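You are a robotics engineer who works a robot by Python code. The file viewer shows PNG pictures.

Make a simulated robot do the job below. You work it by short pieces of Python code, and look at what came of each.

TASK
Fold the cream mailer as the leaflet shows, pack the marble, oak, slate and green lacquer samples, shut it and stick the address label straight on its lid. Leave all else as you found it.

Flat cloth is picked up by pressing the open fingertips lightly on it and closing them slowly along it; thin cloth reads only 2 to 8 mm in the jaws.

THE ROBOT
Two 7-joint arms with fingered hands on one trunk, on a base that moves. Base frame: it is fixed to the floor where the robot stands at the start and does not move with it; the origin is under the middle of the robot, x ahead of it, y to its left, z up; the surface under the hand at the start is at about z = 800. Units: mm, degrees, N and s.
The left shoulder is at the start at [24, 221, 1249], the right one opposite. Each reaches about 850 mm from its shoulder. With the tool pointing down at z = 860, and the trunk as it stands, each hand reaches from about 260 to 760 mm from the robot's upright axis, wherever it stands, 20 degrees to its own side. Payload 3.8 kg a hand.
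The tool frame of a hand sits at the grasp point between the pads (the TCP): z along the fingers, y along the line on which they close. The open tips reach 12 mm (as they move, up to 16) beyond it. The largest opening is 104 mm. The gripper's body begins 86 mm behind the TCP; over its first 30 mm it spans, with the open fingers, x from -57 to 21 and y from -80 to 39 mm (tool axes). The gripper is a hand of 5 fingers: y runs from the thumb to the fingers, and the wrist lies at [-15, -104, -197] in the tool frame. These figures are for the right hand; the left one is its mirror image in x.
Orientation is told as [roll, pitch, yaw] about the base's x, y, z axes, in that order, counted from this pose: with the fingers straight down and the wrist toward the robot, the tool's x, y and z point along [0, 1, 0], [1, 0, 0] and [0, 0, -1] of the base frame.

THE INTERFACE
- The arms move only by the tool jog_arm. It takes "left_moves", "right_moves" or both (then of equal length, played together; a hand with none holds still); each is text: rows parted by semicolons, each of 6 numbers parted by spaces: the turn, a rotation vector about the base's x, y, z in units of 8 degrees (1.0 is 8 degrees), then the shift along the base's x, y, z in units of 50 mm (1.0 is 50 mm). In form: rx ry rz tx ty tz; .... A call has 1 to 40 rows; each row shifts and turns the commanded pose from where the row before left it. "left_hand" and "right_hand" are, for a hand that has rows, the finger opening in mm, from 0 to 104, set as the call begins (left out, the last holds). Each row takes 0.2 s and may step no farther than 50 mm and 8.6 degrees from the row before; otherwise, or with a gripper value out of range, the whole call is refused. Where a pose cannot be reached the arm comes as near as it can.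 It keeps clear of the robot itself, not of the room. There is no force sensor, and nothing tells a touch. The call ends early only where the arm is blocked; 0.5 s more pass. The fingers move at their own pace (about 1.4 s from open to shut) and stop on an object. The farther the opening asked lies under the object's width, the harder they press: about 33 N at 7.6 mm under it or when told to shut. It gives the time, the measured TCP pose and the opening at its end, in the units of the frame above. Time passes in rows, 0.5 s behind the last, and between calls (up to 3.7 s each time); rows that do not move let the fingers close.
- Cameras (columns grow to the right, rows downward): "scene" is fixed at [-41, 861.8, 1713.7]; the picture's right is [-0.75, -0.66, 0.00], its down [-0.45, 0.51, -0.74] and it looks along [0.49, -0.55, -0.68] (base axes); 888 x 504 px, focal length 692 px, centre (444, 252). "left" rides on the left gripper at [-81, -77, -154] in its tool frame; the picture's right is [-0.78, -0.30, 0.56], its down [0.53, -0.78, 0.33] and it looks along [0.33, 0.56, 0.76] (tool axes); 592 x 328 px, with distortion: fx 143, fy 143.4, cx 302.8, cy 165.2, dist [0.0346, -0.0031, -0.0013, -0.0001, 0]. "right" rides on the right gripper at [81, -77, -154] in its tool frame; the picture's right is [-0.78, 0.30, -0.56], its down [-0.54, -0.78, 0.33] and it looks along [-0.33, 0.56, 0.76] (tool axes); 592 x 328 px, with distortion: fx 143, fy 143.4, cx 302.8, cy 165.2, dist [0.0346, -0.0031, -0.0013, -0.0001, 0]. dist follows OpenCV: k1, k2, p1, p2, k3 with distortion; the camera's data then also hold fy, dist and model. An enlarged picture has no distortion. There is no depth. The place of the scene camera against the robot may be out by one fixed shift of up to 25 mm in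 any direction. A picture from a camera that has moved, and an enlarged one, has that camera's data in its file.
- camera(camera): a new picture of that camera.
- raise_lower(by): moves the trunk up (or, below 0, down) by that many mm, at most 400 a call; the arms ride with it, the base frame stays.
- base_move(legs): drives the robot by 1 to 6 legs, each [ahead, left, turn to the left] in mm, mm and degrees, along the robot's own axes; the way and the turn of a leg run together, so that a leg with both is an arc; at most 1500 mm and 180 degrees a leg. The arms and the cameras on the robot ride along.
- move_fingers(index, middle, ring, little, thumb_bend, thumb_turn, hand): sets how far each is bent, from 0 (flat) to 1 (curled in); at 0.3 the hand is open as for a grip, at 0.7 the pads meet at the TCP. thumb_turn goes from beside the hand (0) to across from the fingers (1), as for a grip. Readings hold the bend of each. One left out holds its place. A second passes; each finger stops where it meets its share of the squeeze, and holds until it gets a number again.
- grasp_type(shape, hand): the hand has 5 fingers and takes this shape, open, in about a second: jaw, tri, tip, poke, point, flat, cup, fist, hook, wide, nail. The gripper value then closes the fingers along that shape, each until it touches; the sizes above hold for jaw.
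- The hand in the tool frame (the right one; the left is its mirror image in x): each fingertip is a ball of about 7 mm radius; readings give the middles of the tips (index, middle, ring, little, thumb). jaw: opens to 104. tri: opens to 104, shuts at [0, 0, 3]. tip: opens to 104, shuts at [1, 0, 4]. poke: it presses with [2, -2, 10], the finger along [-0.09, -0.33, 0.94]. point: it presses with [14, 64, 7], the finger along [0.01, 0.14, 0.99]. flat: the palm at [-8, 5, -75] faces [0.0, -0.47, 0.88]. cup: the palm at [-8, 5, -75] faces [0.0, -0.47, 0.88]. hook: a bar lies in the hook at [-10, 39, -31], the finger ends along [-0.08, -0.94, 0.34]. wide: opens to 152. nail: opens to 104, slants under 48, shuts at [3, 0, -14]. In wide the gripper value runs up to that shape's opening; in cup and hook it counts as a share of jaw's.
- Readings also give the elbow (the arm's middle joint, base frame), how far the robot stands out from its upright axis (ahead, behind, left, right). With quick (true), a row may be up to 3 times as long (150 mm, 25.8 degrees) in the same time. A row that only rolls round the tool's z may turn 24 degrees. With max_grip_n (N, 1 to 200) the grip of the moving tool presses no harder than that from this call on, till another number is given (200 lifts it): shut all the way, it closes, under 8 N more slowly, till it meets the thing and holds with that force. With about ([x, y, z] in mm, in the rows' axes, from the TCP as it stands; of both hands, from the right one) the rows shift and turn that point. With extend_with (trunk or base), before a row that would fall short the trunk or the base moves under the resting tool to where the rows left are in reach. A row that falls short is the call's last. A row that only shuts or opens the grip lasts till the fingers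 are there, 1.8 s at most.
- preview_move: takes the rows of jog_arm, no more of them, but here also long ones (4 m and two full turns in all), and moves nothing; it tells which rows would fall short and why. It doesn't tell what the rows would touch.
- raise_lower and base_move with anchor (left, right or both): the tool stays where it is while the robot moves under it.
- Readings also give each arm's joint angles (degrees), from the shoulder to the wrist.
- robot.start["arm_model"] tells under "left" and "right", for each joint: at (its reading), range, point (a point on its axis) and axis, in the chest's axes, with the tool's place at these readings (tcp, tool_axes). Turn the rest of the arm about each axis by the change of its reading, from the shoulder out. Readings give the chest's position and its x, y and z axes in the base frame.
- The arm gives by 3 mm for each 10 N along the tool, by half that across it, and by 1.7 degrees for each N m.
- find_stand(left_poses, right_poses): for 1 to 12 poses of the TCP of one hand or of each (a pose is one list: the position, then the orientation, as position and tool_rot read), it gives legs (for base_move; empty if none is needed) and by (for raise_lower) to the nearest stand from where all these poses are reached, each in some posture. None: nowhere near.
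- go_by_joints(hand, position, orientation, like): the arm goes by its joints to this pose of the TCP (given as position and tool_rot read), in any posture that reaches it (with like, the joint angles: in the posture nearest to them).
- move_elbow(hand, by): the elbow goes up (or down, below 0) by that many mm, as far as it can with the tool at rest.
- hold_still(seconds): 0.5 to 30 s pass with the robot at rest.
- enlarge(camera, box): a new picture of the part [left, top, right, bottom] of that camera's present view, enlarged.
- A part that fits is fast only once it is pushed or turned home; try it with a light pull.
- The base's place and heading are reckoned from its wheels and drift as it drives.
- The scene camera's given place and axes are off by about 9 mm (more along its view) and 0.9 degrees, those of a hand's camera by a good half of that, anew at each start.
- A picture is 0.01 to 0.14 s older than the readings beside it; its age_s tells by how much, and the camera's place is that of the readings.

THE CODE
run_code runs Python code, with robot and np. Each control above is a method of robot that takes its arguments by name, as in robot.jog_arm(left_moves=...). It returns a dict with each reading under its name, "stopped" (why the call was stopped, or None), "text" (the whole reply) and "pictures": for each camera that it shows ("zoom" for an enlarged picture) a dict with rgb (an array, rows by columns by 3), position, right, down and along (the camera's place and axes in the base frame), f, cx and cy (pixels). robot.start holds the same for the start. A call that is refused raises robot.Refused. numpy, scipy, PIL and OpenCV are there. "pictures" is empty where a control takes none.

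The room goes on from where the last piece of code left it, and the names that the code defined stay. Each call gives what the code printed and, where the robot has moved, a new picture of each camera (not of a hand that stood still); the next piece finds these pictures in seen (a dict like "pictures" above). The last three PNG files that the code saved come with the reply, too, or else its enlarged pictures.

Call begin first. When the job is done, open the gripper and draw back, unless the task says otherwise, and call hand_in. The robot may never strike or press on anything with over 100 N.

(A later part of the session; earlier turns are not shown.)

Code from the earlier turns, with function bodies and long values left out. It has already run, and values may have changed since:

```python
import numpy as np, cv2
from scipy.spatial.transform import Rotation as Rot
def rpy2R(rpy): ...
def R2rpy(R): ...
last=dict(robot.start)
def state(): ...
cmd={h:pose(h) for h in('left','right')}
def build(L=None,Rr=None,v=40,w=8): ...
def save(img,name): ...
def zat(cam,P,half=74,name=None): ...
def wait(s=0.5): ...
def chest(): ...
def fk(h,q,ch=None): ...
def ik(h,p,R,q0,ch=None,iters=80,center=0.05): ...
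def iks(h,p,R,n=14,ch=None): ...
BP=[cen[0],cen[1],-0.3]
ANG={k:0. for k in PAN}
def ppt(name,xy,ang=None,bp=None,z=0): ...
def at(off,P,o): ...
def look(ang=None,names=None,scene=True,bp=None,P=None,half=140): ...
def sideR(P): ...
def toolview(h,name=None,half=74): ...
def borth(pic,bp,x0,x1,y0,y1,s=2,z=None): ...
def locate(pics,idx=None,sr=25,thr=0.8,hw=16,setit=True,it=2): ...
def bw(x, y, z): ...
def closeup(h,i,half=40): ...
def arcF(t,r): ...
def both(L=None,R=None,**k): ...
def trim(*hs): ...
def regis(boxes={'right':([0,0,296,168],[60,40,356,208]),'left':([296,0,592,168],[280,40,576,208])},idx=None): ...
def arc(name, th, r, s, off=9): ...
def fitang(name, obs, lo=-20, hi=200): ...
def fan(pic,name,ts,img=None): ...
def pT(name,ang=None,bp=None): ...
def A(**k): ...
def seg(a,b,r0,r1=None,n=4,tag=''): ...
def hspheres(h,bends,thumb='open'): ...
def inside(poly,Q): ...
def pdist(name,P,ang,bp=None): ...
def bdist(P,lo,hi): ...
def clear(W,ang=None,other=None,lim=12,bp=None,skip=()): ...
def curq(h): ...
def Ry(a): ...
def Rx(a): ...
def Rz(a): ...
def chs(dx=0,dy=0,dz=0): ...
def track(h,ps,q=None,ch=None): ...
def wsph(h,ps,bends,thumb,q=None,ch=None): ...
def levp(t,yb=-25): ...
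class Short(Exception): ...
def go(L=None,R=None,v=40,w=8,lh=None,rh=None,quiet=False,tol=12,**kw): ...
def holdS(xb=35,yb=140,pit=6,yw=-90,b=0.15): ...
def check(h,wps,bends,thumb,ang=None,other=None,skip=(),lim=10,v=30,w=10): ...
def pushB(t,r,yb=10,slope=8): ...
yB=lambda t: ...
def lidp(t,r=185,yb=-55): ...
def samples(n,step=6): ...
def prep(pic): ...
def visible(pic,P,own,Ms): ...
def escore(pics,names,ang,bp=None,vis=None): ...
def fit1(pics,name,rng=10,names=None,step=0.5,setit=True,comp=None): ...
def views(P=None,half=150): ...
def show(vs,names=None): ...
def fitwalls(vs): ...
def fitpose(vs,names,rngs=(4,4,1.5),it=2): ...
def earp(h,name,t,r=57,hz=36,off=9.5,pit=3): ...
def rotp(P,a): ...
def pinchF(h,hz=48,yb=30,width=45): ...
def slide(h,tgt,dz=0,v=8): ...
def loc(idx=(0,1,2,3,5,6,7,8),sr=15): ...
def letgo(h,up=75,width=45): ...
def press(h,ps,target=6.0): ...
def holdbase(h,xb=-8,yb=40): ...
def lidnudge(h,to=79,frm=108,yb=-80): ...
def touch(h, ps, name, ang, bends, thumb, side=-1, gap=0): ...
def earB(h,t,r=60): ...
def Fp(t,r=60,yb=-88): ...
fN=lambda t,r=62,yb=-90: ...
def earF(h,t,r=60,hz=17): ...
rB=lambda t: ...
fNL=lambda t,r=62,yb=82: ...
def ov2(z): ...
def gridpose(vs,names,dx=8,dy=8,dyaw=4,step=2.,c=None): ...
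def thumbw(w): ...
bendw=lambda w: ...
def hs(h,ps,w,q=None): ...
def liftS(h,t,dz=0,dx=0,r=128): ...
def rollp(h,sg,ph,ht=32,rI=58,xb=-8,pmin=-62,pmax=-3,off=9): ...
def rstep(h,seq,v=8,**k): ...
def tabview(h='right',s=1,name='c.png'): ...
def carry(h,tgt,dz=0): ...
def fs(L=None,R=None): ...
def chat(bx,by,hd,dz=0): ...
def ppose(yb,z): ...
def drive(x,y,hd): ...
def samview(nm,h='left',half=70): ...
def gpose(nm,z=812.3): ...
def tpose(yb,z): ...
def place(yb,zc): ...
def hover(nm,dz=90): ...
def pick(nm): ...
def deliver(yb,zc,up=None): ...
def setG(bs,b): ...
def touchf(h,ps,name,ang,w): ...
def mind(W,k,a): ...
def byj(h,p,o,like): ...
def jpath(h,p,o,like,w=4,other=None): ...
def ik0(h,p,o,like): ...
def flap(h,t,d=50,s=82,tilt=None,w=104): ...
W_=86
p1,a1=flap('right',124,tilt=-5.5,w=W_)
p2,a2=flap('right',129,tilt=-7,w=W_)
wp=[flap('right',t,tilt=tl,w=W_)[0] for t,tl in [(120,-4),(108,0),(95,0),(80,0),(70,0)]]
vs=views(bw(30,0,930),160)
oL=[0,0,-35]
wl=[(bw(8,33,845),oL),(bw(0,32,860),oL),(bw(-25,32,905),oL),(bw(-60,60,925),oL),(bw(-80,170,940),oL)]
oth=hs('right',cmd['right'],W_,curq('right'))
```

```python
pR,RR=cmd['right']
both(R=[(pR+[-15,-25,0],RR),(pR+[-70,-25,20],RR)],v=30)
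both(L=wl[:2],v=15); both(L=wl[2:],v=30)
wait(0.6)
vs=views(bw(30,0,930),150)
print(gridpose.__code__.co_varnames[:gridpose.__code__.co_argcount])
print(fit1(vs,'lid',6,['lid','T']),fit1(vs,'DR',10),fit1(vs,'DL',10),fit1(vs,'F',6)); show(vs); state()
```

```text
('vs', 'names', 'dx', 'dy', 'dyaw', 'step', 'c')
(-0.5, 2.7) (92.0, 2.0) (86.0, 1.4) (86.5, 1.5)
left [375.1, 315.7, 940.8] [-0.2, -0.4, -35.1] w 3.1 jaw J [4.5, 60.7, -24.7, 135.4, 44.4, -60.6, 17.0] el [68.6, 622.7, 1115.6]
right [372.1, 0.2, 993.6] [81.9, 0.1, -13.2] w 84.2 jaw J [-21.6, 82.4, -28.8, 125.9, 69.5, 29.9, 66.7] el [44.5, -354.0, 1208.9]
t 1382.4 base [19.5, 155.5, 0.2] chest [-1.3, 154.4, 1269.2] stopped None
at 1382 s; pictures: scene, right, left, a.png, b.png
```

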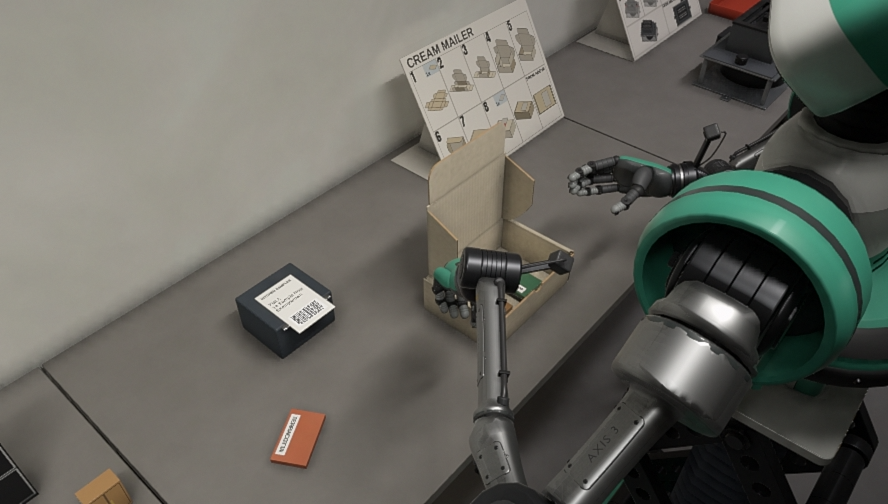

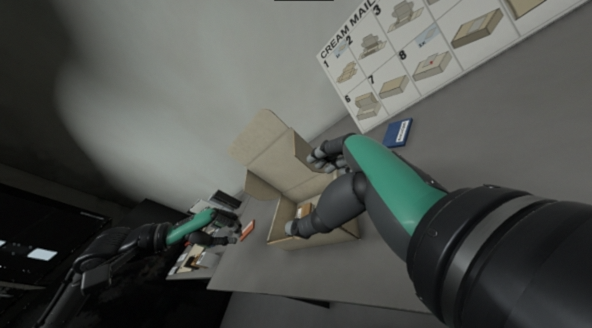

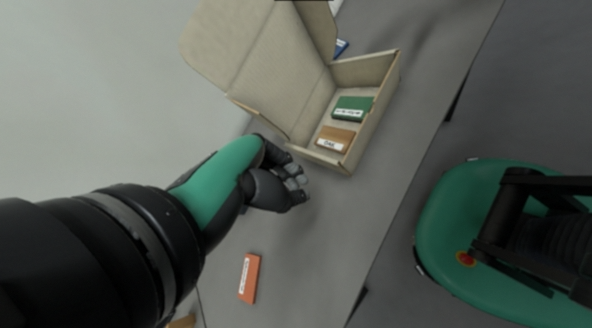

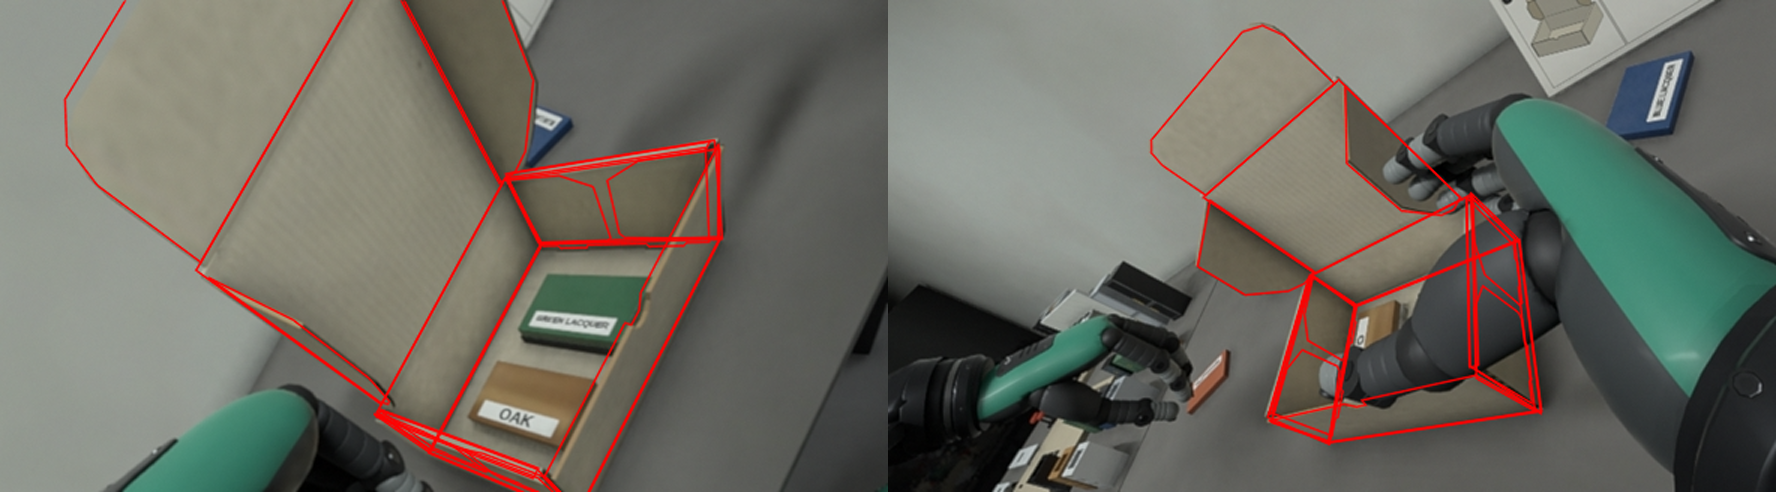

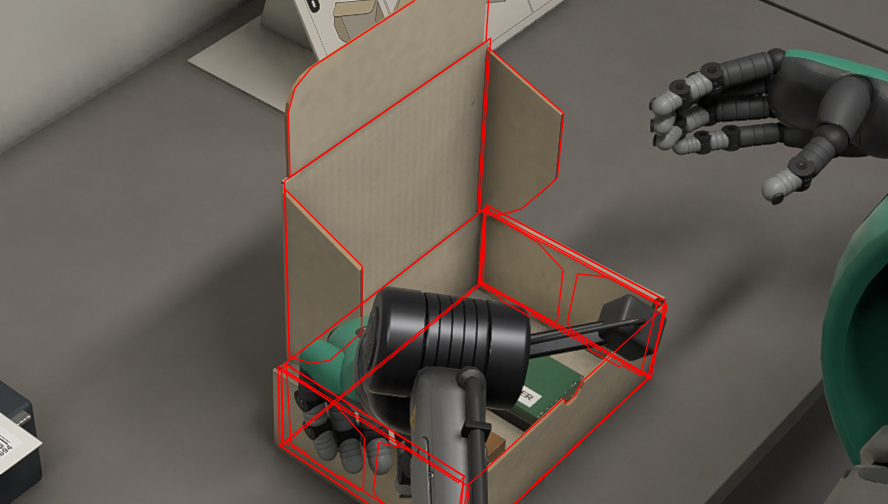

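```python
LID0=-0.5; ANG['DL']=87.5; ANG['F']=86
def tuckp(t,pitch,lid=None,r=38,yb=-10,back=0):
    a=A(T=t,lid=LID0 if lid is None else lid)
    P=ppt('T',[300+r,yb],a,z=-1)[0]
    R=Rz(BP[2])@rpy2R([0,pitch,0])
    return at([0,0,3.5+back],P,R),a
print(rpy2R([0,-90,0]))
TP=[(0,-12,None),(3,-25,None),(9,-37,None),(22,-50,-1),(40,-62,-2),(60,-72,-3),(80,-80,-4),(95,-85,-5),(106,-88,-5)]
pre=tuckp(0,-12,back=70)[0]
print(pre[0])
for q,m,el in iks('right',pre[0],pre[1]): print(q,m,el)
P=build(None,[(bw(-70,-110,1080),[45,-10,-5]),pre],30,8)['right']
tr=track('right',P); print(tr[-1]); q=tr[-1][0]
for t,p,l in TP:
    ps,a=tuckp(t,p,l)
    q,e,m=track('right',[ps],q)[0]
    print(t,p,ps[0],q,round(e,1),round(m),fk('right',q)[2][3],clear(hs('right',ps,2,q),a,lim=6))
```

```text
[[ 0.  0.  1.]
 [ 1.  0.  0.]
 [ 0.  1. -0.]]
[ 519.3  135.7 1135.7]
[ 114.3   31.2 -105.6  114.4 -124.3   75.   -88.6] 29.629305861463664 [ 288.4 -192.2 1360.4]
[ 69.1  26.2 -60.5 114.4  28.7 -99.4  65.1] 15.616201091053554 [ 297.9 -170.7 1174.5]
[  40.    -2.3  -31.5  114.4   -8.3 -106.    28.7] 9.002807959711276 [ 238.2  -38.4 1053.5]
(array([ -7.4, 147. ,  14.4, 129.5, 164. ,  22.5,  12.4]), np.float64(288.3454576786296), np.float64(0.0))
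0 -12 [ 533.8  135.7 1067.2] [-55.5 147.   59.6 137.8 164.   77.6 -69.2] 439.7 0 [ 267.3 -202.9 1393.8] T:lit -6
3 -25 [ 531.1  135.7 1066.9] [-66.  145.3  73.1 138.7 164.   96.3 -74. ] 443.3 0 [ 281.5 -208.2 1355.5] T:lit -8
9 -37 [ 526.5  135.7 1066.2] [-66.  147.   64.  132.  164.   96.1 -67.8] 331.0 0 [ 286.1 -201.9 1352.6] T:lit -6
22 -50 [ 519.2  135.7 1063.6] [-66.  147.   54.1 127.4 164.  101.9 -58.8] 251.5 0 [ 286.5 -204.  1348. ] T:lit -6
40 -62 [ 511.6  135.7 1057.4] [-66.  147.   45.1 124.6 164.  114.3 -49.9] 272.3 0 [ 286.3 -206.6 1344.1] T:lit -8
60 -72 [ 505.4  135.7 1047.6] [-66.  147.   42.7 121.1 153.7 115.  -51.6] 293.4 0 [ 286.1 -207.3 1343.2] T:lit -7
80 -80 [ 502.7  135.7 1035.5] [-66.  147.   42.8 117.9 141.5 115.  -57.7] 332.4 0 [ 286.2 -207.3 1343.2] T:litT -7
95 -85 [ 504.1  135.7 1025.7] [-66.  147.   43.2 115.3 133.6 115.  -62.4] 369.3 0 [ 286.2 -207.1 1343.4] T:litT -5
106 -88 [ 504.7  135.7 1018.3] [-66.  147.   43.6 113.6 128.5 115.  -65.8] 396.2 0 [ 286.2 -207.  1343.5] T:rngT -3
at 1382 s; pictures: none, as the robot has not moved
```

```python
def tuckp(t,pitch,lid=None,r=38,yb=-30,back=0):
    a=A(T=t,lid=LID0 if lid is None else lid)
    P=ppt('T',[300+r,yb],a,z=-1)[0]
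    R=Rz(BP[2])@rpy2R([0,pitch,0])
    return at([0,0,3.5+back],P,R),a
TP=[(0,-18,None),(3,-27,None),(9,-37,None),(22,-50,-1),(40,-62,-2),(60,-72,-3),(80,-80,-4),(95,-85,-5),(106,-88,-5)]
pre=tuckp(0,-18,back=60)[0]
for q0,m,el in iks('right',pre[0],pre[1]):
    print('start',q0,m,el); q=q0
    for t,p,l in TP:
        ps,a=tuckp(t,p,l)
        q,e,m=track('right',[ps],q)[0]
        print('  ',t,p,ps[0],q,round(e,1),round(m),fk('right',q)[2][3],clear(hs('right',ps,2,q),a,lim=6,skip=('idxT','midT','rngT','litT','lit','thT')))
print(set(hs('right',ps,2,q)[0]))
```

```text
start [ 111.    36.1 -106.3  121.3 -135.8   76.9  -84.5] 22.67207947641471 [ 282.3 -214.4 1341.9]
   0 -18 [ 533.5  115.7 1067.1] [ 105.2   33.9 -111.   117.  -143.9   73.1  -80.9] 0.0 20 [ 294.2 -204.9 1316.2] T:thbT -0
   3 -27 [ 531.   115.7 1066.9] [ 107.    32.3 -117.3  120.9 -155.9   76.6  -70.9] 0.0 8 [ 296.3 -198.8 1321.8] T:rng -1
   9 -37 [ 526.5  115.7 1066.2] [ 115.4   23.5 -131.4  123.5 -163.9   81.6  -53.3] 0.0 0 [ 302.2 -161.1 1359.3] T:rng -2
   22 -50 [ 519.2  115.7 1063.6] [ 122.8    2.7 -147.   123.3 -164.    92.9  -28.4] 3.3 0 [ 303.8  -62.8 1396.2] T:rng -2
   40 -62 [ 511.6  115.7 1057.4] [ 116.8   -6.1 -147.   119.6 -164.   107.7  -20.9] 48.9 0 [ 312.2  -18.  1365.9] T:rng -1
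   60 -72 [ 505.4  115.7 1047.6] [ 110.1  -12.4 -147.   114.  -164.   115.   -16.6] 98.1 0 [ 315.    13.4 1331.5] T:thbT -0
   80 -80 [ 502.7  115.7 1035.5] [ 104.1  -17.2 -147.   108.2 -164.   115.   -13.8] 163.4 0 [ 312.6   36.8 1300.8] T:thbT -0
   95 -85 [ 504.1  115.7 1025.7] [  99.7  -19.4 -147.   103.3 -164.   115.   -12.9] 199.4 0 [ 310.1   47.3 1279.3] T:thbT -0
   106 -88 [ 504.7  115.7 1018.3] [  96.7  -20.5 -147.    99.9 -164.   115.   -12.5] 218.9 0 [ 308.2   52.3 1264.6] T:thbT -0
start [  42.2   14.6  -40.   121.4    1.  -100.8   42.5] 14.164465030649339 [ 242.5 -120.5 1062.6]
   0 -18 [ 533.5  115.7 1067.1] [ 37.7  18.  -43.  117.   -1.  -91.   46.1] 0.0 24 [ 223.3 -136.5 1049.7] T:thbT -0
   3 -27 [ 531.   115.7 1066.9] [ 32.9  20.7 -45.5 121.  -10.9 -84.1  49.5] 0.0 23 [ 202.  -148.8 1037.5] T:rng -1
   9 -37 [ 526.5  115.7 1066.2] [ 26.5  22.6 -47.5 123.5 -24.2 -75.7  53.8] 0.0 20 [ 173.6 -157.8 1023.1] T:rng -2
   22 -50 [ 519.2  115.7 1063.6] [ 18.8  24.7 -50.  123.3 -44.4 -65.   63.9] 0.0 21 [ 137.7 -167.3 1010.2] T:rng -2
   40 -62 [ 511.6  115.7 1057.4] [ 13.1  25.6 -51.7 119.2 -66.6 -58.   78.8] 0.0 25 [ 110.7 -171.3 1003. ] T:rng -1
   60 -72 [ 505.4  115.7 1047.6] [ 11.6  26.1 -54.3 112.7 -85.7 -58.1  94.8] 0.0 31 [ 102.5 -173.1 1001.7] T:thbT -0
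   80 -80 [ 502.7  115.7 1035.5] [ 14.1  26.5 -58.9 104.9 -97.6 -63.8 107. ] 0.0 39 [ 112.3 -173.9 1004.5] T:thbT -0
   95 -85 [ 504.1  115.7 1025.7] [  17.6   26.3  -63.1   98.4 -102.5  -69.5  113.5] 0.0 46 [ 126.6 -171.7 1008. ] T:thbT -0
   106 -88 [ 504.7  115.7 1018.3] [  20.2   25.8  -66.3   93.9 -104.6  -73.6  117. ] 0.0 41 [ 137.  -168.7 1010.5] T:thbT -0
{'thenar', 'fore', 'thbT', 'rng', 'palm', 'mid', 'wrist', 'cam', 'midT', 'idx', 'rngT', 'litT', 'thb', 'lit', 'upper', 'idxT'}
at 1382 s; pictures: none, as the robot has not moved
```

```python
mid=(np.array([400,40,1090.]),rpy2R([0,-55,0]))
qm,e,m,pts=ik('right',mid[0],mid[1],np.array([18,25,-50,130,-45,-65,64.]),center=0.03); print(qm,e,m,pts[3])
q0=curq('right')
for f in np.linspace(0,1,9):
    q=q0+(qm-q0)*f; P,Rt,_,_=fk('right',q); print(P,R2rpy(Rt),clear(hs('right',(P,Rt),84,q),other=hs('left',cmd['left'],4,curq('left')),lim=30))
wl=[(bw(-30,250,940),[0,-15,-60])]
check('left',wl,bendw(4),thumbw(4),lim=25); print(track('left',build(wl,None)['left'])[-1])
```

```text
[ -7.1  45.8 -43.6 144.  -59.4 -65.   72.5] 61.03935431732998 0.0 [  27.2 -261.9 1049.2]
[371.4   0.3 993. ] [ 81.9   0.1 -13.2] 
[331.3  46.7 967.6] [72.6 -3.1 -1.7] 
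[303.3  76.2 940.6] [61.2 -6.6  7.3] 
[293.7  91.3 917.2] [ 48.3 -10.6  13.7] 
[304.2  94.9 904.5] [ 34.5 -15.3  17.3] F:rngT 22
[330.9  89.6 909.3] [ 20.9 -21.5  18.2] 
[365.2  76.3 936.2] [  8.4 -29.6  16.5] 
[395.7  54.8 985. ] [ -1.7 -39.9  12.1] DR:midT 25
[ 411.3   25.  1049.9] [ -7.1 -52.1   3.4] 
(array([ -1.8,  69.4, -13. , 111.9, 105. , -44.2, -54.9]), np.float64(3.8813646709988967e-13), np.float64(32.07803258447072))
at 1382 s; pictures: none, as the robot has not moved
```

```python
go(L=wl,quiet=True)
st=(np.array([440,-70,1130.]),rpy2R([70,-10,-10]))
tr=track('right',build(None,[st])['right']); print(tr[-1])
check('right',[st],bendw(84),thumbw(84),lim=25)
mid=(np.array([490,-40,1150.]),rpy2R([0,-40,0]))
qm,e,m,pts=ik('right',mid[0],mid[1],np.array([35,35,-50,125,-25,-75,54.]),center=0.03); print(qm,e,m,pts[3])
q0=tr[-1][0]
for f in np.linspace(0,1,9):
    q=q0+(qm-q0)*f; P,Rt,_,_=fk('right',q); print(P,R2rpy(Rt),clear(hs('right',(P,Rt),84,q),other=hs('left',cmd['left'],4,curq('left')),lim=40))
```

```text
(array([  7.6, 112.2, -36.9, 128.2,  70.7,  29.2,  85.2]), np.float64(4.5233425795492535e-13), np.float64(15.80405402034961))
[ 20.1  62.9 -24.4 144.    3.7 -68.9  64.1] 10.229444960318041 0.0 [ 111.7 -320.  1139.3]
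[ 440.  -70. 1130.] [ 70. -10. -10.] 
[ 429.9  -40.  1099.2] [ 60.9 -10.7  -3.8] 
[ 425.1  -18.5 1075.8] [ 51.3 -12.7   1.4] 
[ 427.9   -5.2 1061.2] [ 41.3 -15.5   5.5] 
[ 438.4    0.6 1057. ] [ 31.1 -19.2   8.1] 
[ 454.4   -0.8 1064.3] [ 21.2 -23.6   9.2] 
[ 472.1   -8.9 1083.3] [ 12.1 -28.7   8.4] 
[ 486.8  -23.9 1112.1] [  4.6 -34.1   5.3] 
[ 494.   -45.5 1146.8] [ -0.2 -39.6  -0.7]
at 1384 s; pictures: scene, left
```

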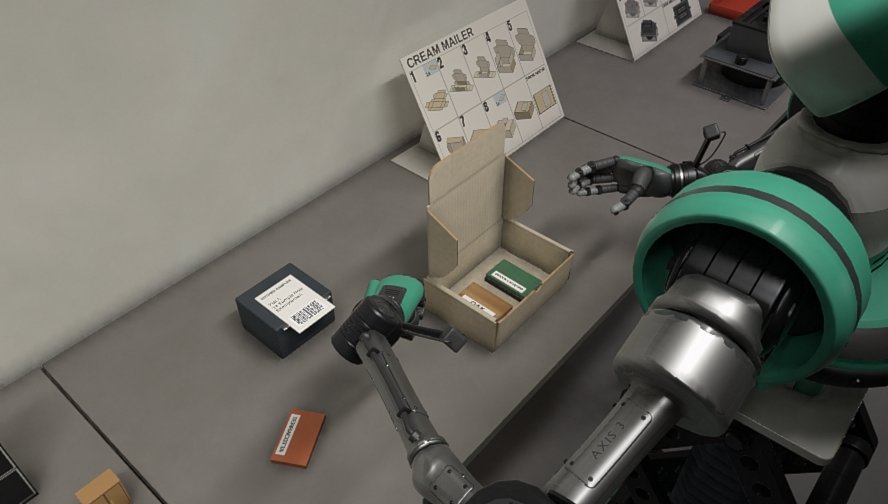

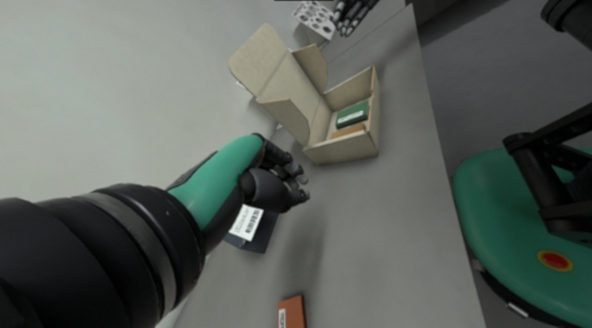

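```python
st=(np.array([490,-90,1140.]),rpy2R([70,-10,-10]))
go(R=[(np.array([400,-50,1050.]),None),st],rh=50,quiet=True); state()
mid=(np.array([545,-60,1160.]),rpy2R([0,-22,0]))
qm,e,m,pts=ik('right',mid[0],mid[1],np.array([40,35,-45,125,0,-85,50.]),center=0.03); print(qm,e,m,pts[3])
q0=curq('right')
for f in np.linspace(0,1,9):
    q=q0+(qm-q0)*f; P,Rt,_,_=fk('right',q); print(P,R2rpy(Rt),clear(hs('right',(P,Rt),50,q),other=hs('left',cmd['left'],4,curq('left')),lim=60))
```

```text
left [428.5, 393.5, 940.6] [-0.2, -15.4, -59.9] w 3.1 jaw J [-0.1, 69.7, -14.6, 111.5, 105.6, -43.7, -55.1] el [60.9, 650.9, 1155.8]
right [488.3, -89.3, 1136.5] [69.7, -9.8, -10.1] w 49.5 jaw J [-13.3, 119.2, -18.1, 117.9, 73.8, 36.1, 91.6] el [106.2, -321.9, 1387.1]
t 1385.9 base [19.4, 155.5, 0.2] chest [-0.3, 155.1, 1268.8] stopped None
[ 47.5  57.6 -33.6 126.1  34.3 -77.5  49.3] 2.6658576090717367e-13 17.931001263628275 [ 180.6 -302.9 1165.5]
[ 488.2  -90.3 1138.2] [ 69.8  -9.9 -10. ] 
[ 495.2 -100.1 1119.9] [ 61.2 -11.9 -11.1] 
[ 503.2 -104.7 1104. ] [ 52.8 -13.7 -11.2] 
[ 512.4 -104.3 1092.8] [ 44.2 -15.5 -10.4] 
[ 522.6  -99.9 1088.4] [ 35.6 -17.2  -8.8] 
[ 532.7  -92.3 1092.4] [ 26.7 -18.7  -6.6] 
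[ 541.3  -82.6 1105.8] [ 17.8 -20.   -4.3] 
[ 546.2  -71.6 1128.6] [  8.8 -21.1  -2. ] 
[ 545.  -60. 1160.] [ -0. -22.   0.]
at 1386 s; pictures: scene, right
```

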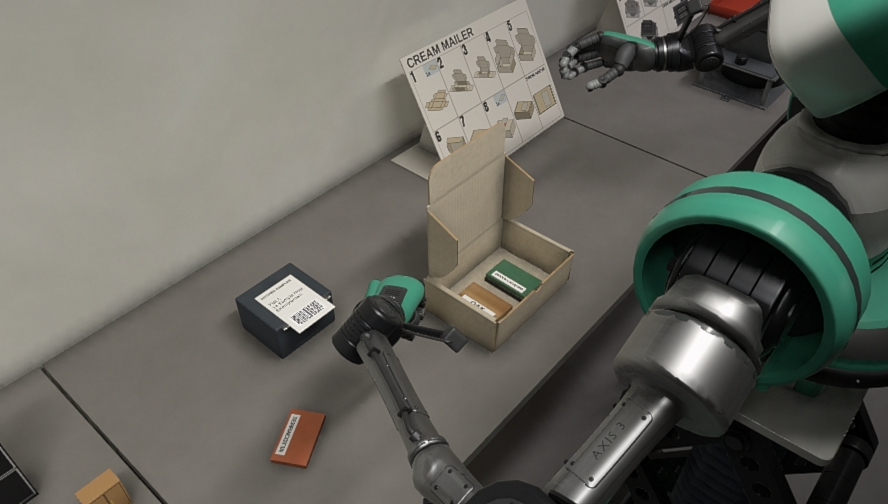

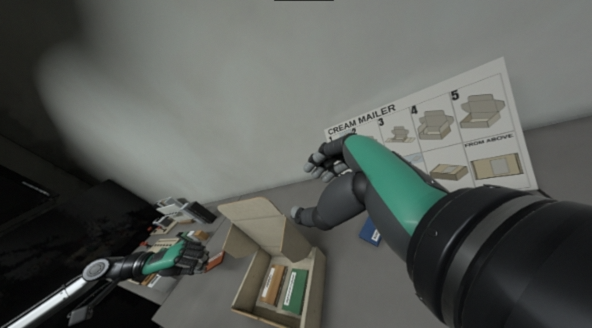

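```python
byj('right',mid[0],[0,-22,0],qm)
above=(bw(70,-30,1135),rpy2R([0,-18,0]))
check('right',[above],bendw(50),thumbw(50),lim=20)
go(R=[above],quiet=True); trim('right'); wait(0.5); state()
z=zat('right',[760,-170,900],half=110); save(z['rgb'],'c.png')
vs=views(bw(60,0,1000),130); print(fit1(vs,'lid',5,['lid','T']),fit1(vs,'T',5)); show(vs)
```

```text
None [50.7, 59.7, -37.1, 126.0, 35.6, -76.4, 51.0] [544.4, -60.1, 1160.1]
left [428.6, 393.6, 940.6] [-0.2, -15.4, -59.9] w 3.1 jaw J [-0.1, 69.7, -14.6, 111.6, 105.7, -43.7, -55.0] el [60.9, 650.9, 1155.8]
right [526.9, 114.9, 1134.1] [-0.1, -18.1, 0.4] w 49.5 jaw J [59.9, 27.8, -54.0, 119.4, 18.4, -97.5, 59.2] el [282.0, -180.7, 1136.9]
t 1391.4 base [19.5, 155.5, 0.2] chest [-0.1, 155.2, 1268.3] stopped None
(-1.0, 2.9) (0.0, 1.4)
at 1391 s; pictures: scene, right, c.png, a.png, b.png
```

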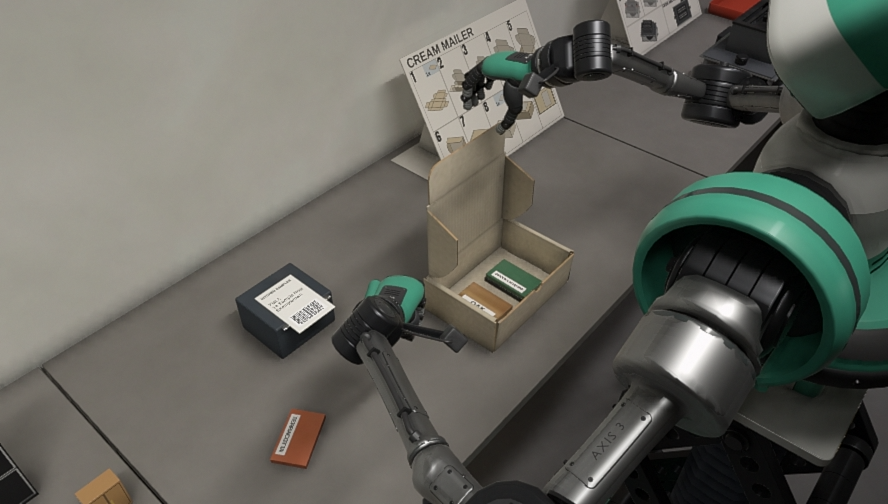

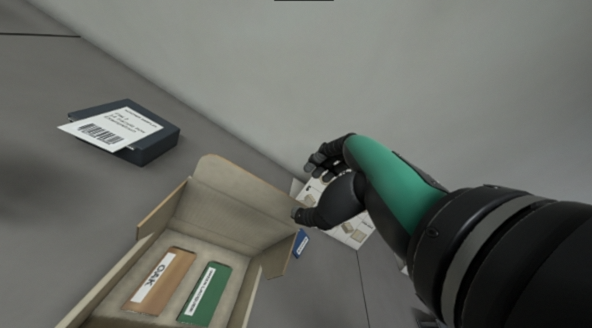

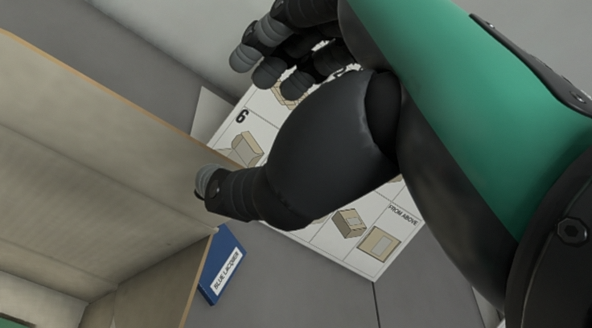

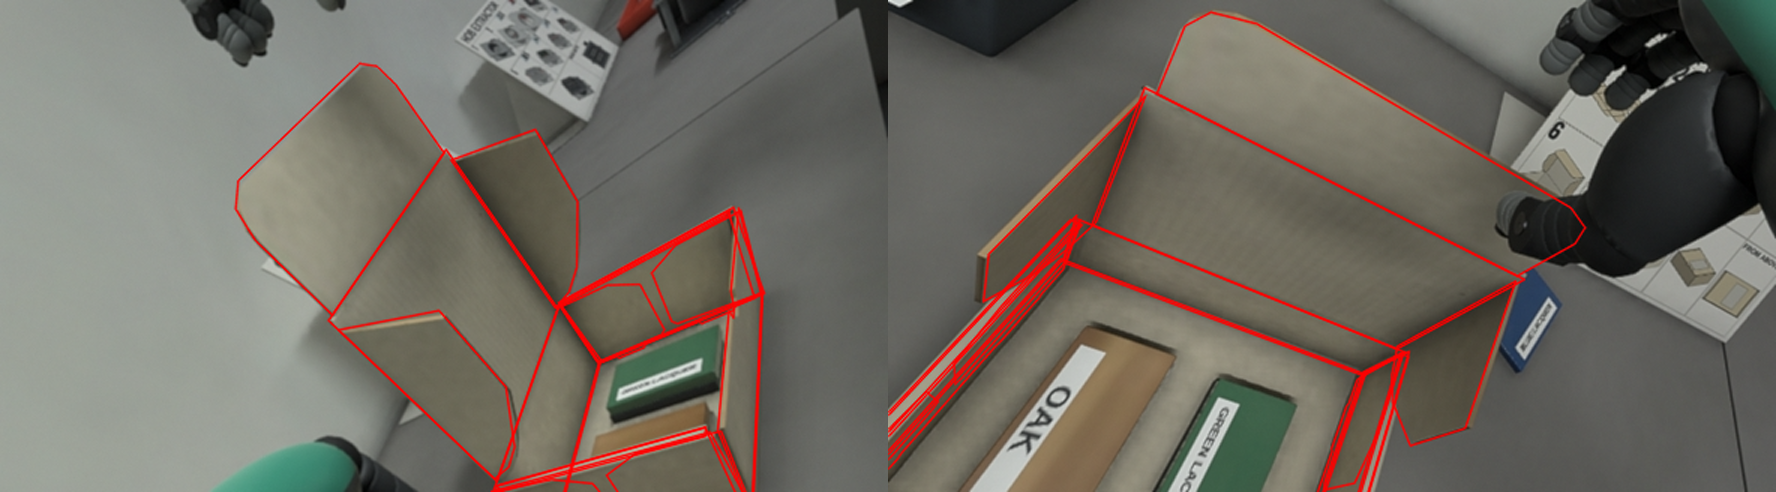

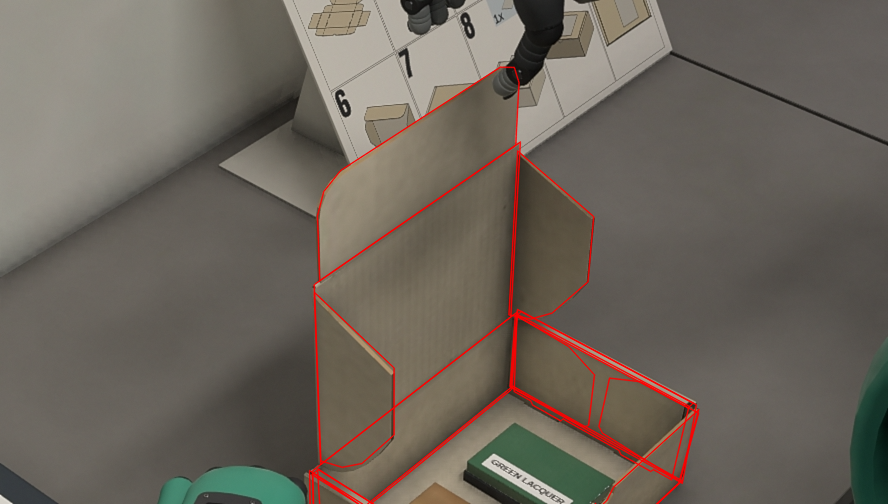

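```python
LID0=-1.0; ANG['lid']=-1.0; ANG['DL']=86
g,a=tuckp(0,-18)
check('right',[g],bendw(50),thumbw(50),lim=5)
go(R=[(g[0]+[0,0,30],g[1]),g],v=20,quiet=True); trim('right')
go(R=[g],rh=0,max_grip_n=30); wait(1.0); state(); print(last['right_fingertips'])
vs=views(bw(60,0,1020),120); print(fit1(vs,'lid',5,['lid','T']),fit1(vs,'T',8)); show(vs)
```

```text
right at [ 534.2  115.3 1068.3] [  0.3 -17.6  -0.2] err [-0.9 -0.4  1.2] [ 0.3  0.4 -0.1] w 0.1
left [428.7, 393.6, 940.6] [-0.2, -15.4, -59.9] w 3.1 jaw J [0.0, 69.6, -14.7, 111.4, 105.6, -43.7, -55.1] el [60.9, 650.9, 1155.8]
right [535.0, 115.0, 1067.4] [0.3, -17.5, 0.1] w 0.1 jaw J [53.3, 30.0, -58.3, 117.0, 12.2, -89.3, 62.5] el [256.9, -189.0, 1113.9]
t 1397.3 base [19.5, 155.5, 0.2] chest [-1.0, 156.2, 1268.8] stopped None
[[3.3, 4.3, 3.0], [-11.2, 3.3, 4.3], [-28.1, 1.4, -0.2], [-42.2, 4.9, -11.6], [1.0, -8.6, 3.1]]
(-4.0, 1.3) (1.0, 1.2)
at 1397 s; pictures: scene, right, a.png, b.png
```

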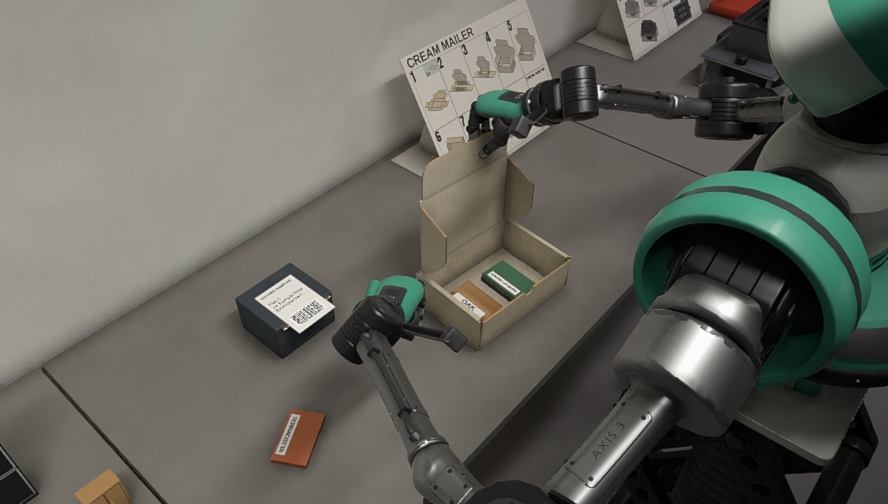

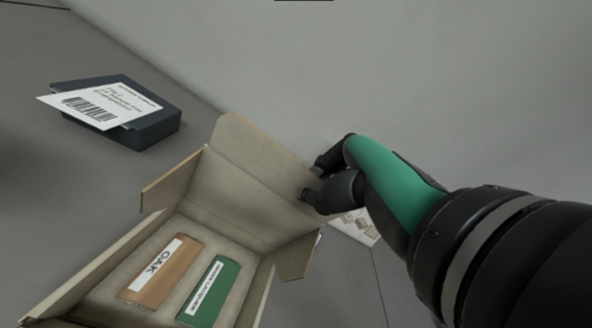

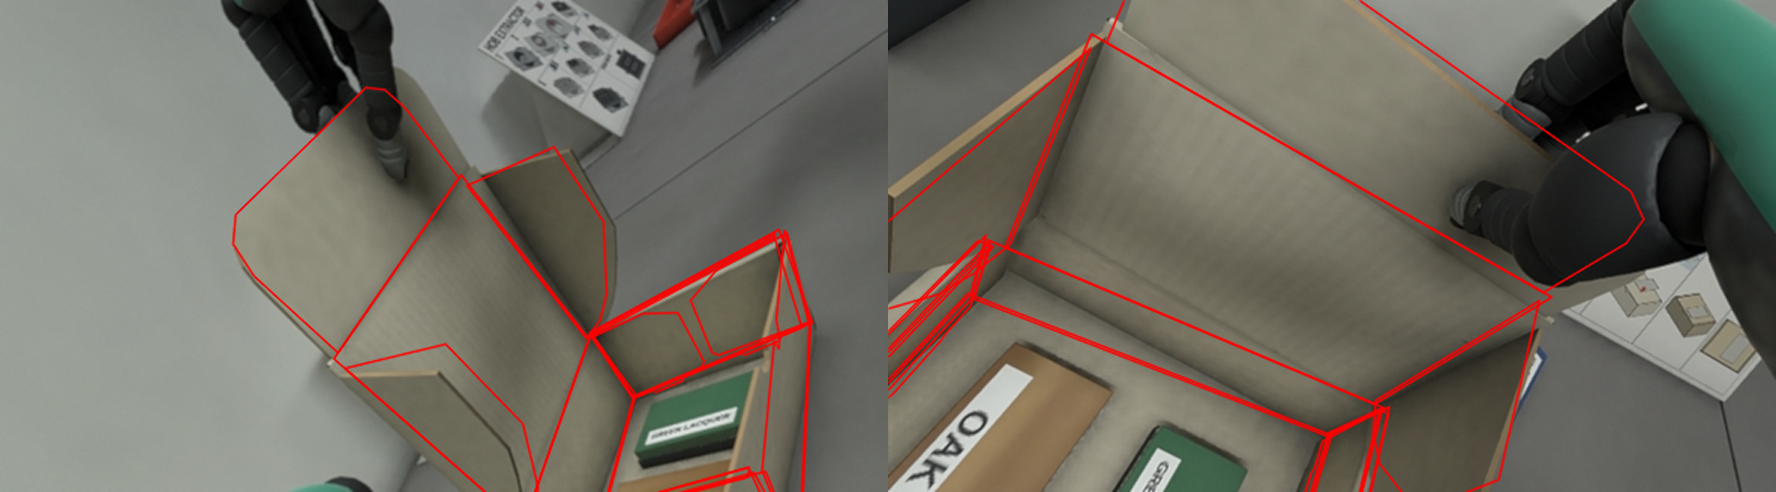

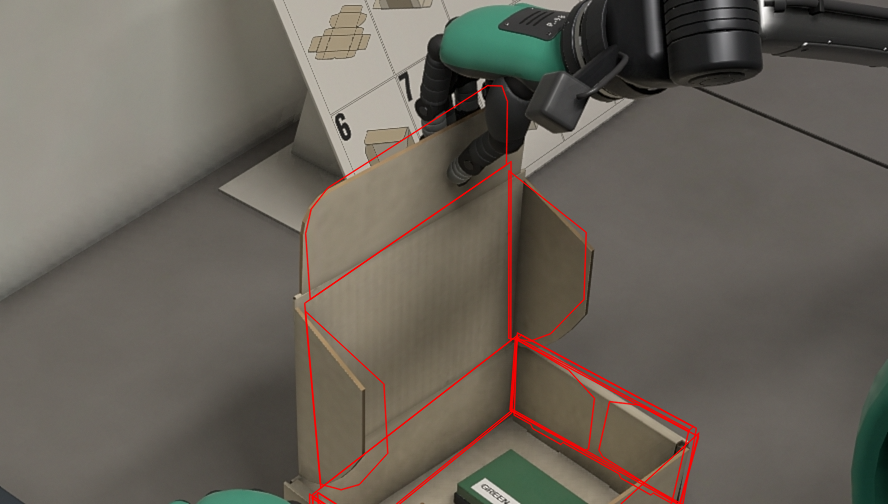

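```python
ANG['lid']=-1; ANG['T']=0
vs=views(bw(10,0,920),170)
BP0=list(BP)
print(gridpose(vs,['base','B','F','SL','SR','PL','PR'],np.arange(-10,25,3.),np.arange(-10,20,3.),np.arange(-14,1,2.)) if False else '')
```

```text
at 1397 s; pictures: 2181_zoom.png, 2183_zoom.png, 2184_zoom.png
```

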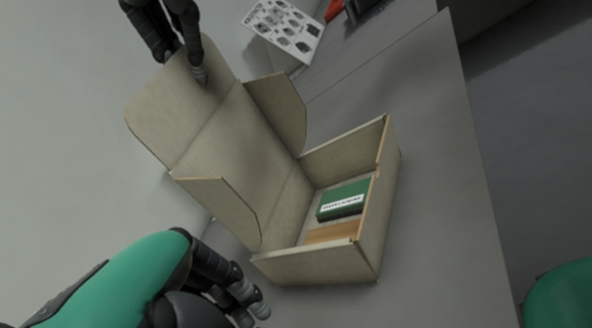

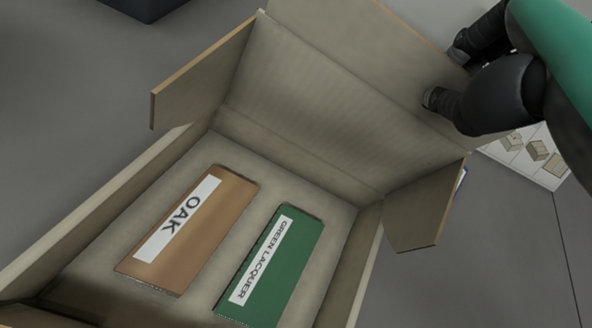

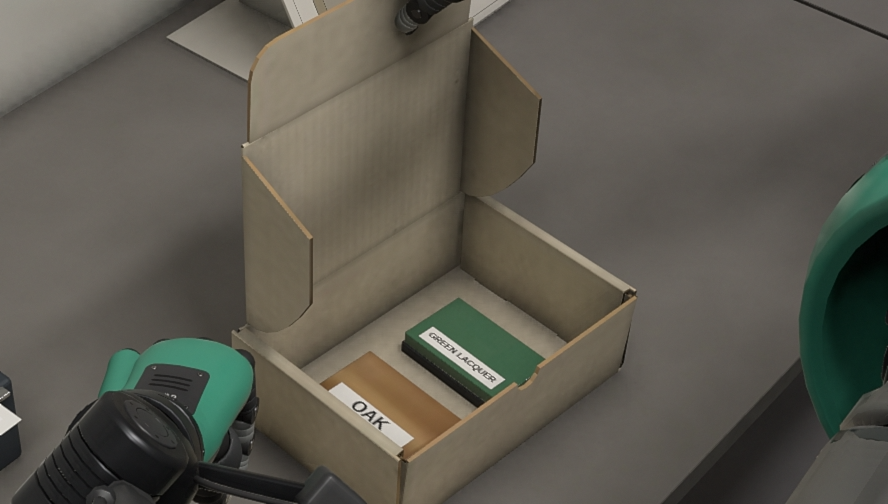

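```python
BODY=['base','B','F','SL','SR','PL','PR']
gridpose(vs,BODY,dx=12,dy=12,dyaw=4,step=3.,c=[461,155,-6])
print(fit1(vs,'lid',6,['lid','DL','DR']),fit1(vs,'T',12),fit1(vs,'DL',8),fit1(vs,'DR',8)); show(vs)
```

```text
[(np.float64(63.4), [464.0, 155.0, -4.8]), (np.float64(57.2), [464.0, 155.0, -5.8]), (np.float64(56.1), [464.0, 158.0, -4.8])]
pose [464.  155.4  -4.9]
(2.0, 1.5) (-3.5, 1.4) (85.5, 1.2) (89.5, 1.4)
at 1397 s; pictures: a.png, b.png
```

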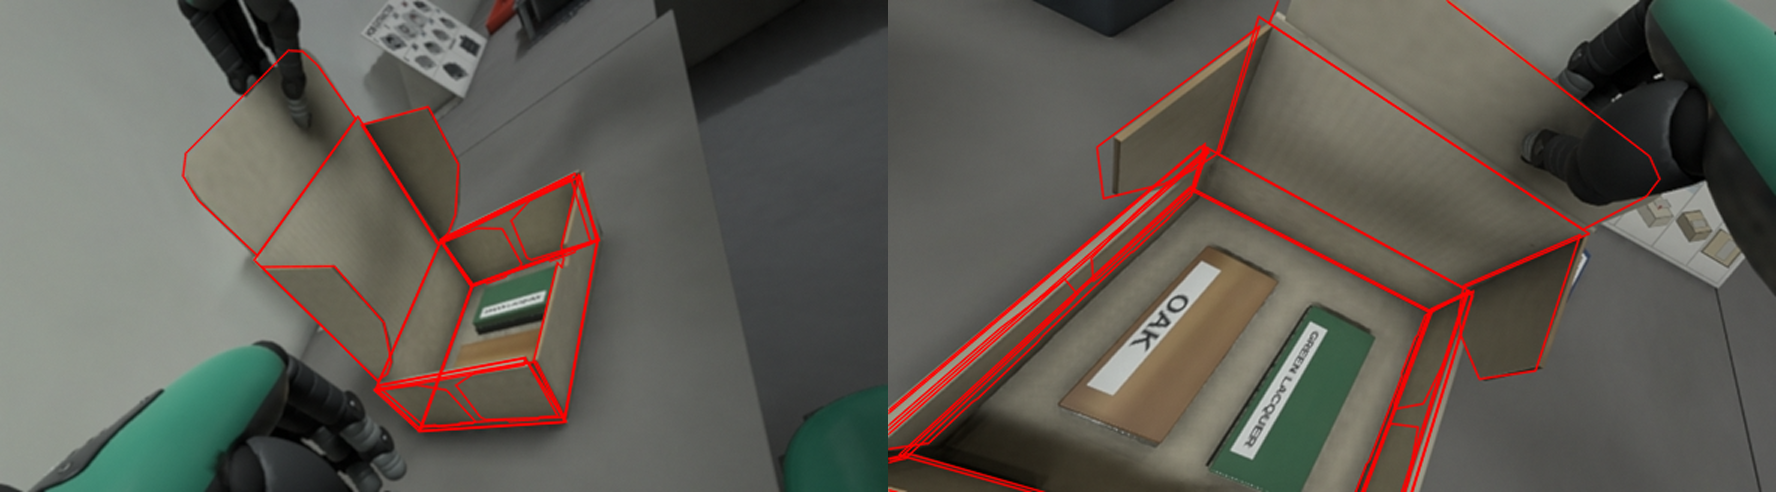

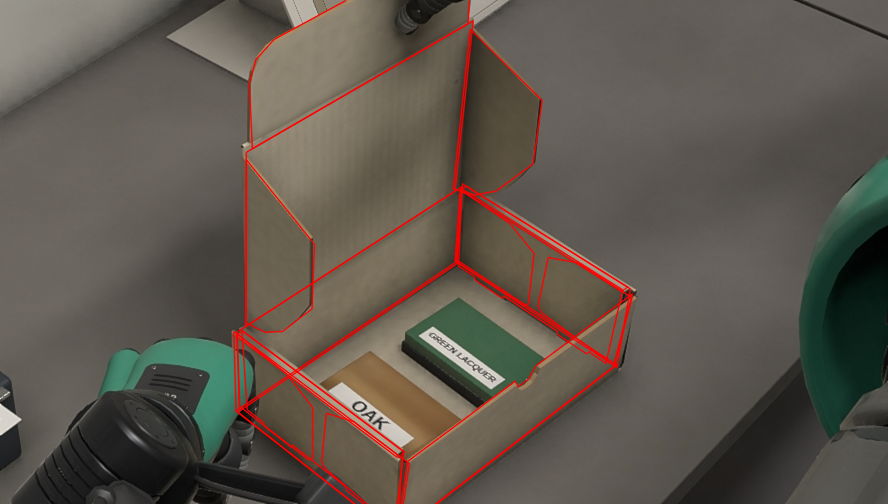

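```python
BP[2]=-5.3
R0t=cmd['right'][1].copy(); offT=np.array([0,-2,3.5]); P0t=cmd['right'][0]+R0t@offT
ay=Rz(BP[2])@np.array([0,1.,0])
ybT=float((P0t-bw(0,0,0))@ay)
def tk(t,pitch,lid=0.5,r=38):
    a=A(T=t,lid=lid); P=ppt('T',[300+r,ybT],a,z=-1)[0]
    R=Rot.from_rotvec(ay*np.radians(pitch+18)).as_matrix()@R0t
    return at(offT,P,R)
print(P0t,ybT,tk(0,-18)[0],cmd['right'][0])
go(R=[tk(3,-27,0),tk(10,-37,-1),tk(22,-49,-2)],v=10,w=4,quiet=True); wait(0.5); state(); print(last['right_fingertips'])
ANG['T']=22; ANG['lid']=-2
vs=views(bw(30,0,960),160); print(fit1(vs,'lid',10,['lid','DL','DR']),fit1(vs,'T',20)); show(vs)
```

```text
[ 534.3  115.7 1063.1] -32.97343535127382 [ 538.1  115.5 1067.7] [ 535.1  115.7 1067.1]
left [428.7, 393.6, 940.6] [-0.2, -15.4, -59.9] w 3.1 jaw J [0.0, 69.5, -14.8, 111.4, 105.6, -43.7, -55.2] el [60.9, 650.9, 1155.8]
right [532.0, 116.6, 1064.8] [-3.9, -47.8, 2.2] w 0.1 jaw J [47.0, 35.4, -73.8, 121.7, -30.3, -80.6, 78.5] el [226.3, -208.8, 1092.7]
t 1400.0 base [19.5, 155.5, 0.2] chest [-1.1, 156.1, 1269.0] stopped None
[[6.0, 5.7, 2.7], [-11.2, 3.3, 4.3], [-27.1, 2.5, -0.2], [-43.0, 4.5, -11.8], [0.9, -7.8, 2.3]]
(-9.0, 1.6) (33.0, 1.9)
at 1400 s; pictures: scene, right, a.png, b.png
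```

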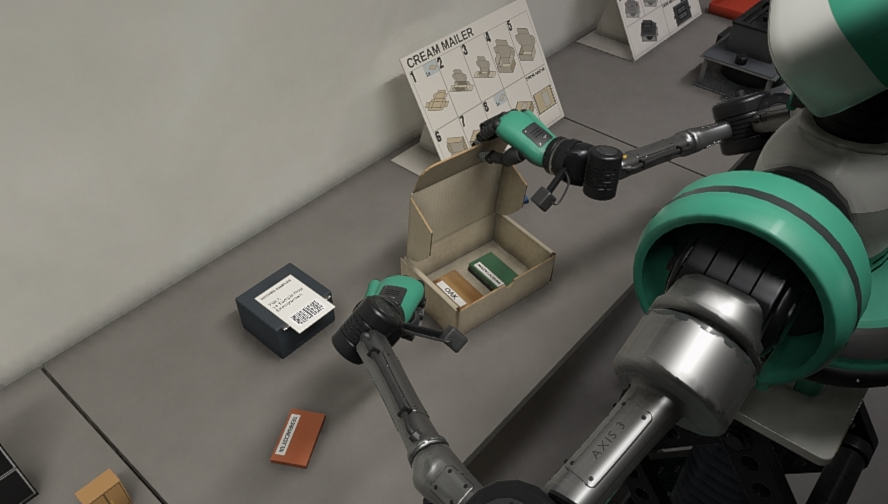

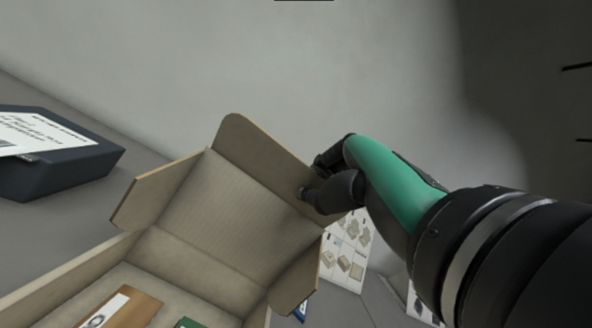

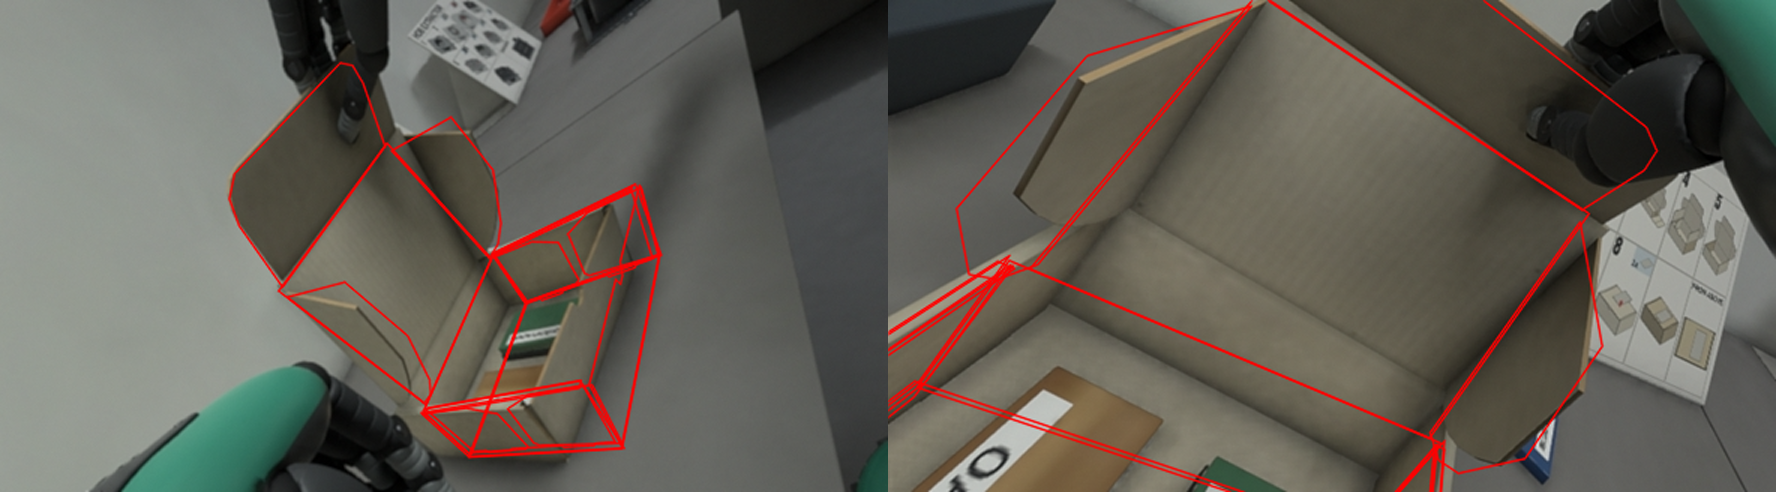

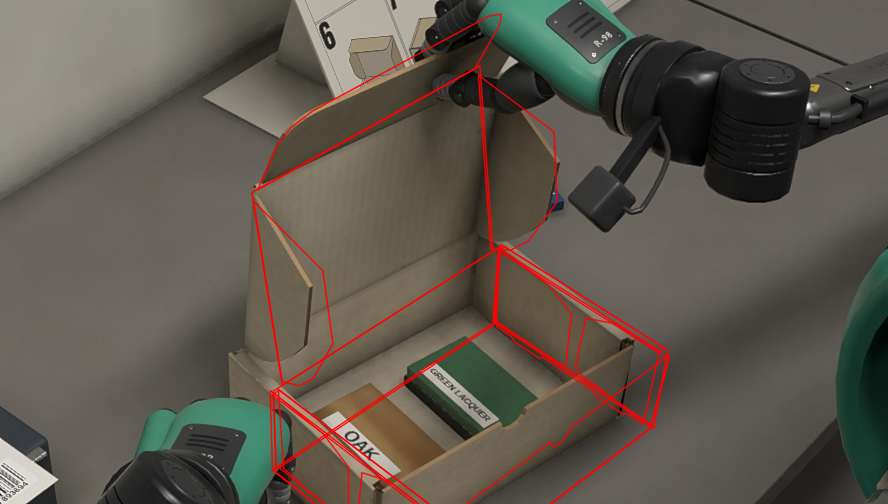

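```python
ANG['lid']=3; ANG['T']=30
gridpose(vs,BODY,dx=12,dy=9,dyaw=4,step=3.,c=[495,156,-8])
print(fit1(vs,'lid',12,['lid','DL','DR']),fit1(vs,'T',20),fit1(vs,'tilt',4,BODY)); show(vs)
```

```text
[(np.float64(56.7), [498.0, 156.0, -9.9]), (np.float64(54.9), [498.0, 153.0, -11.0]), (np.float64(52.5), [498.0, 153.0, -9.9])]
pose [498.5 155.1  -9.9]
(8.0, 2.2) (17.0, 2.3) (0.0, 1.3)
at 1400 s; pictures: a.png, b.png
```

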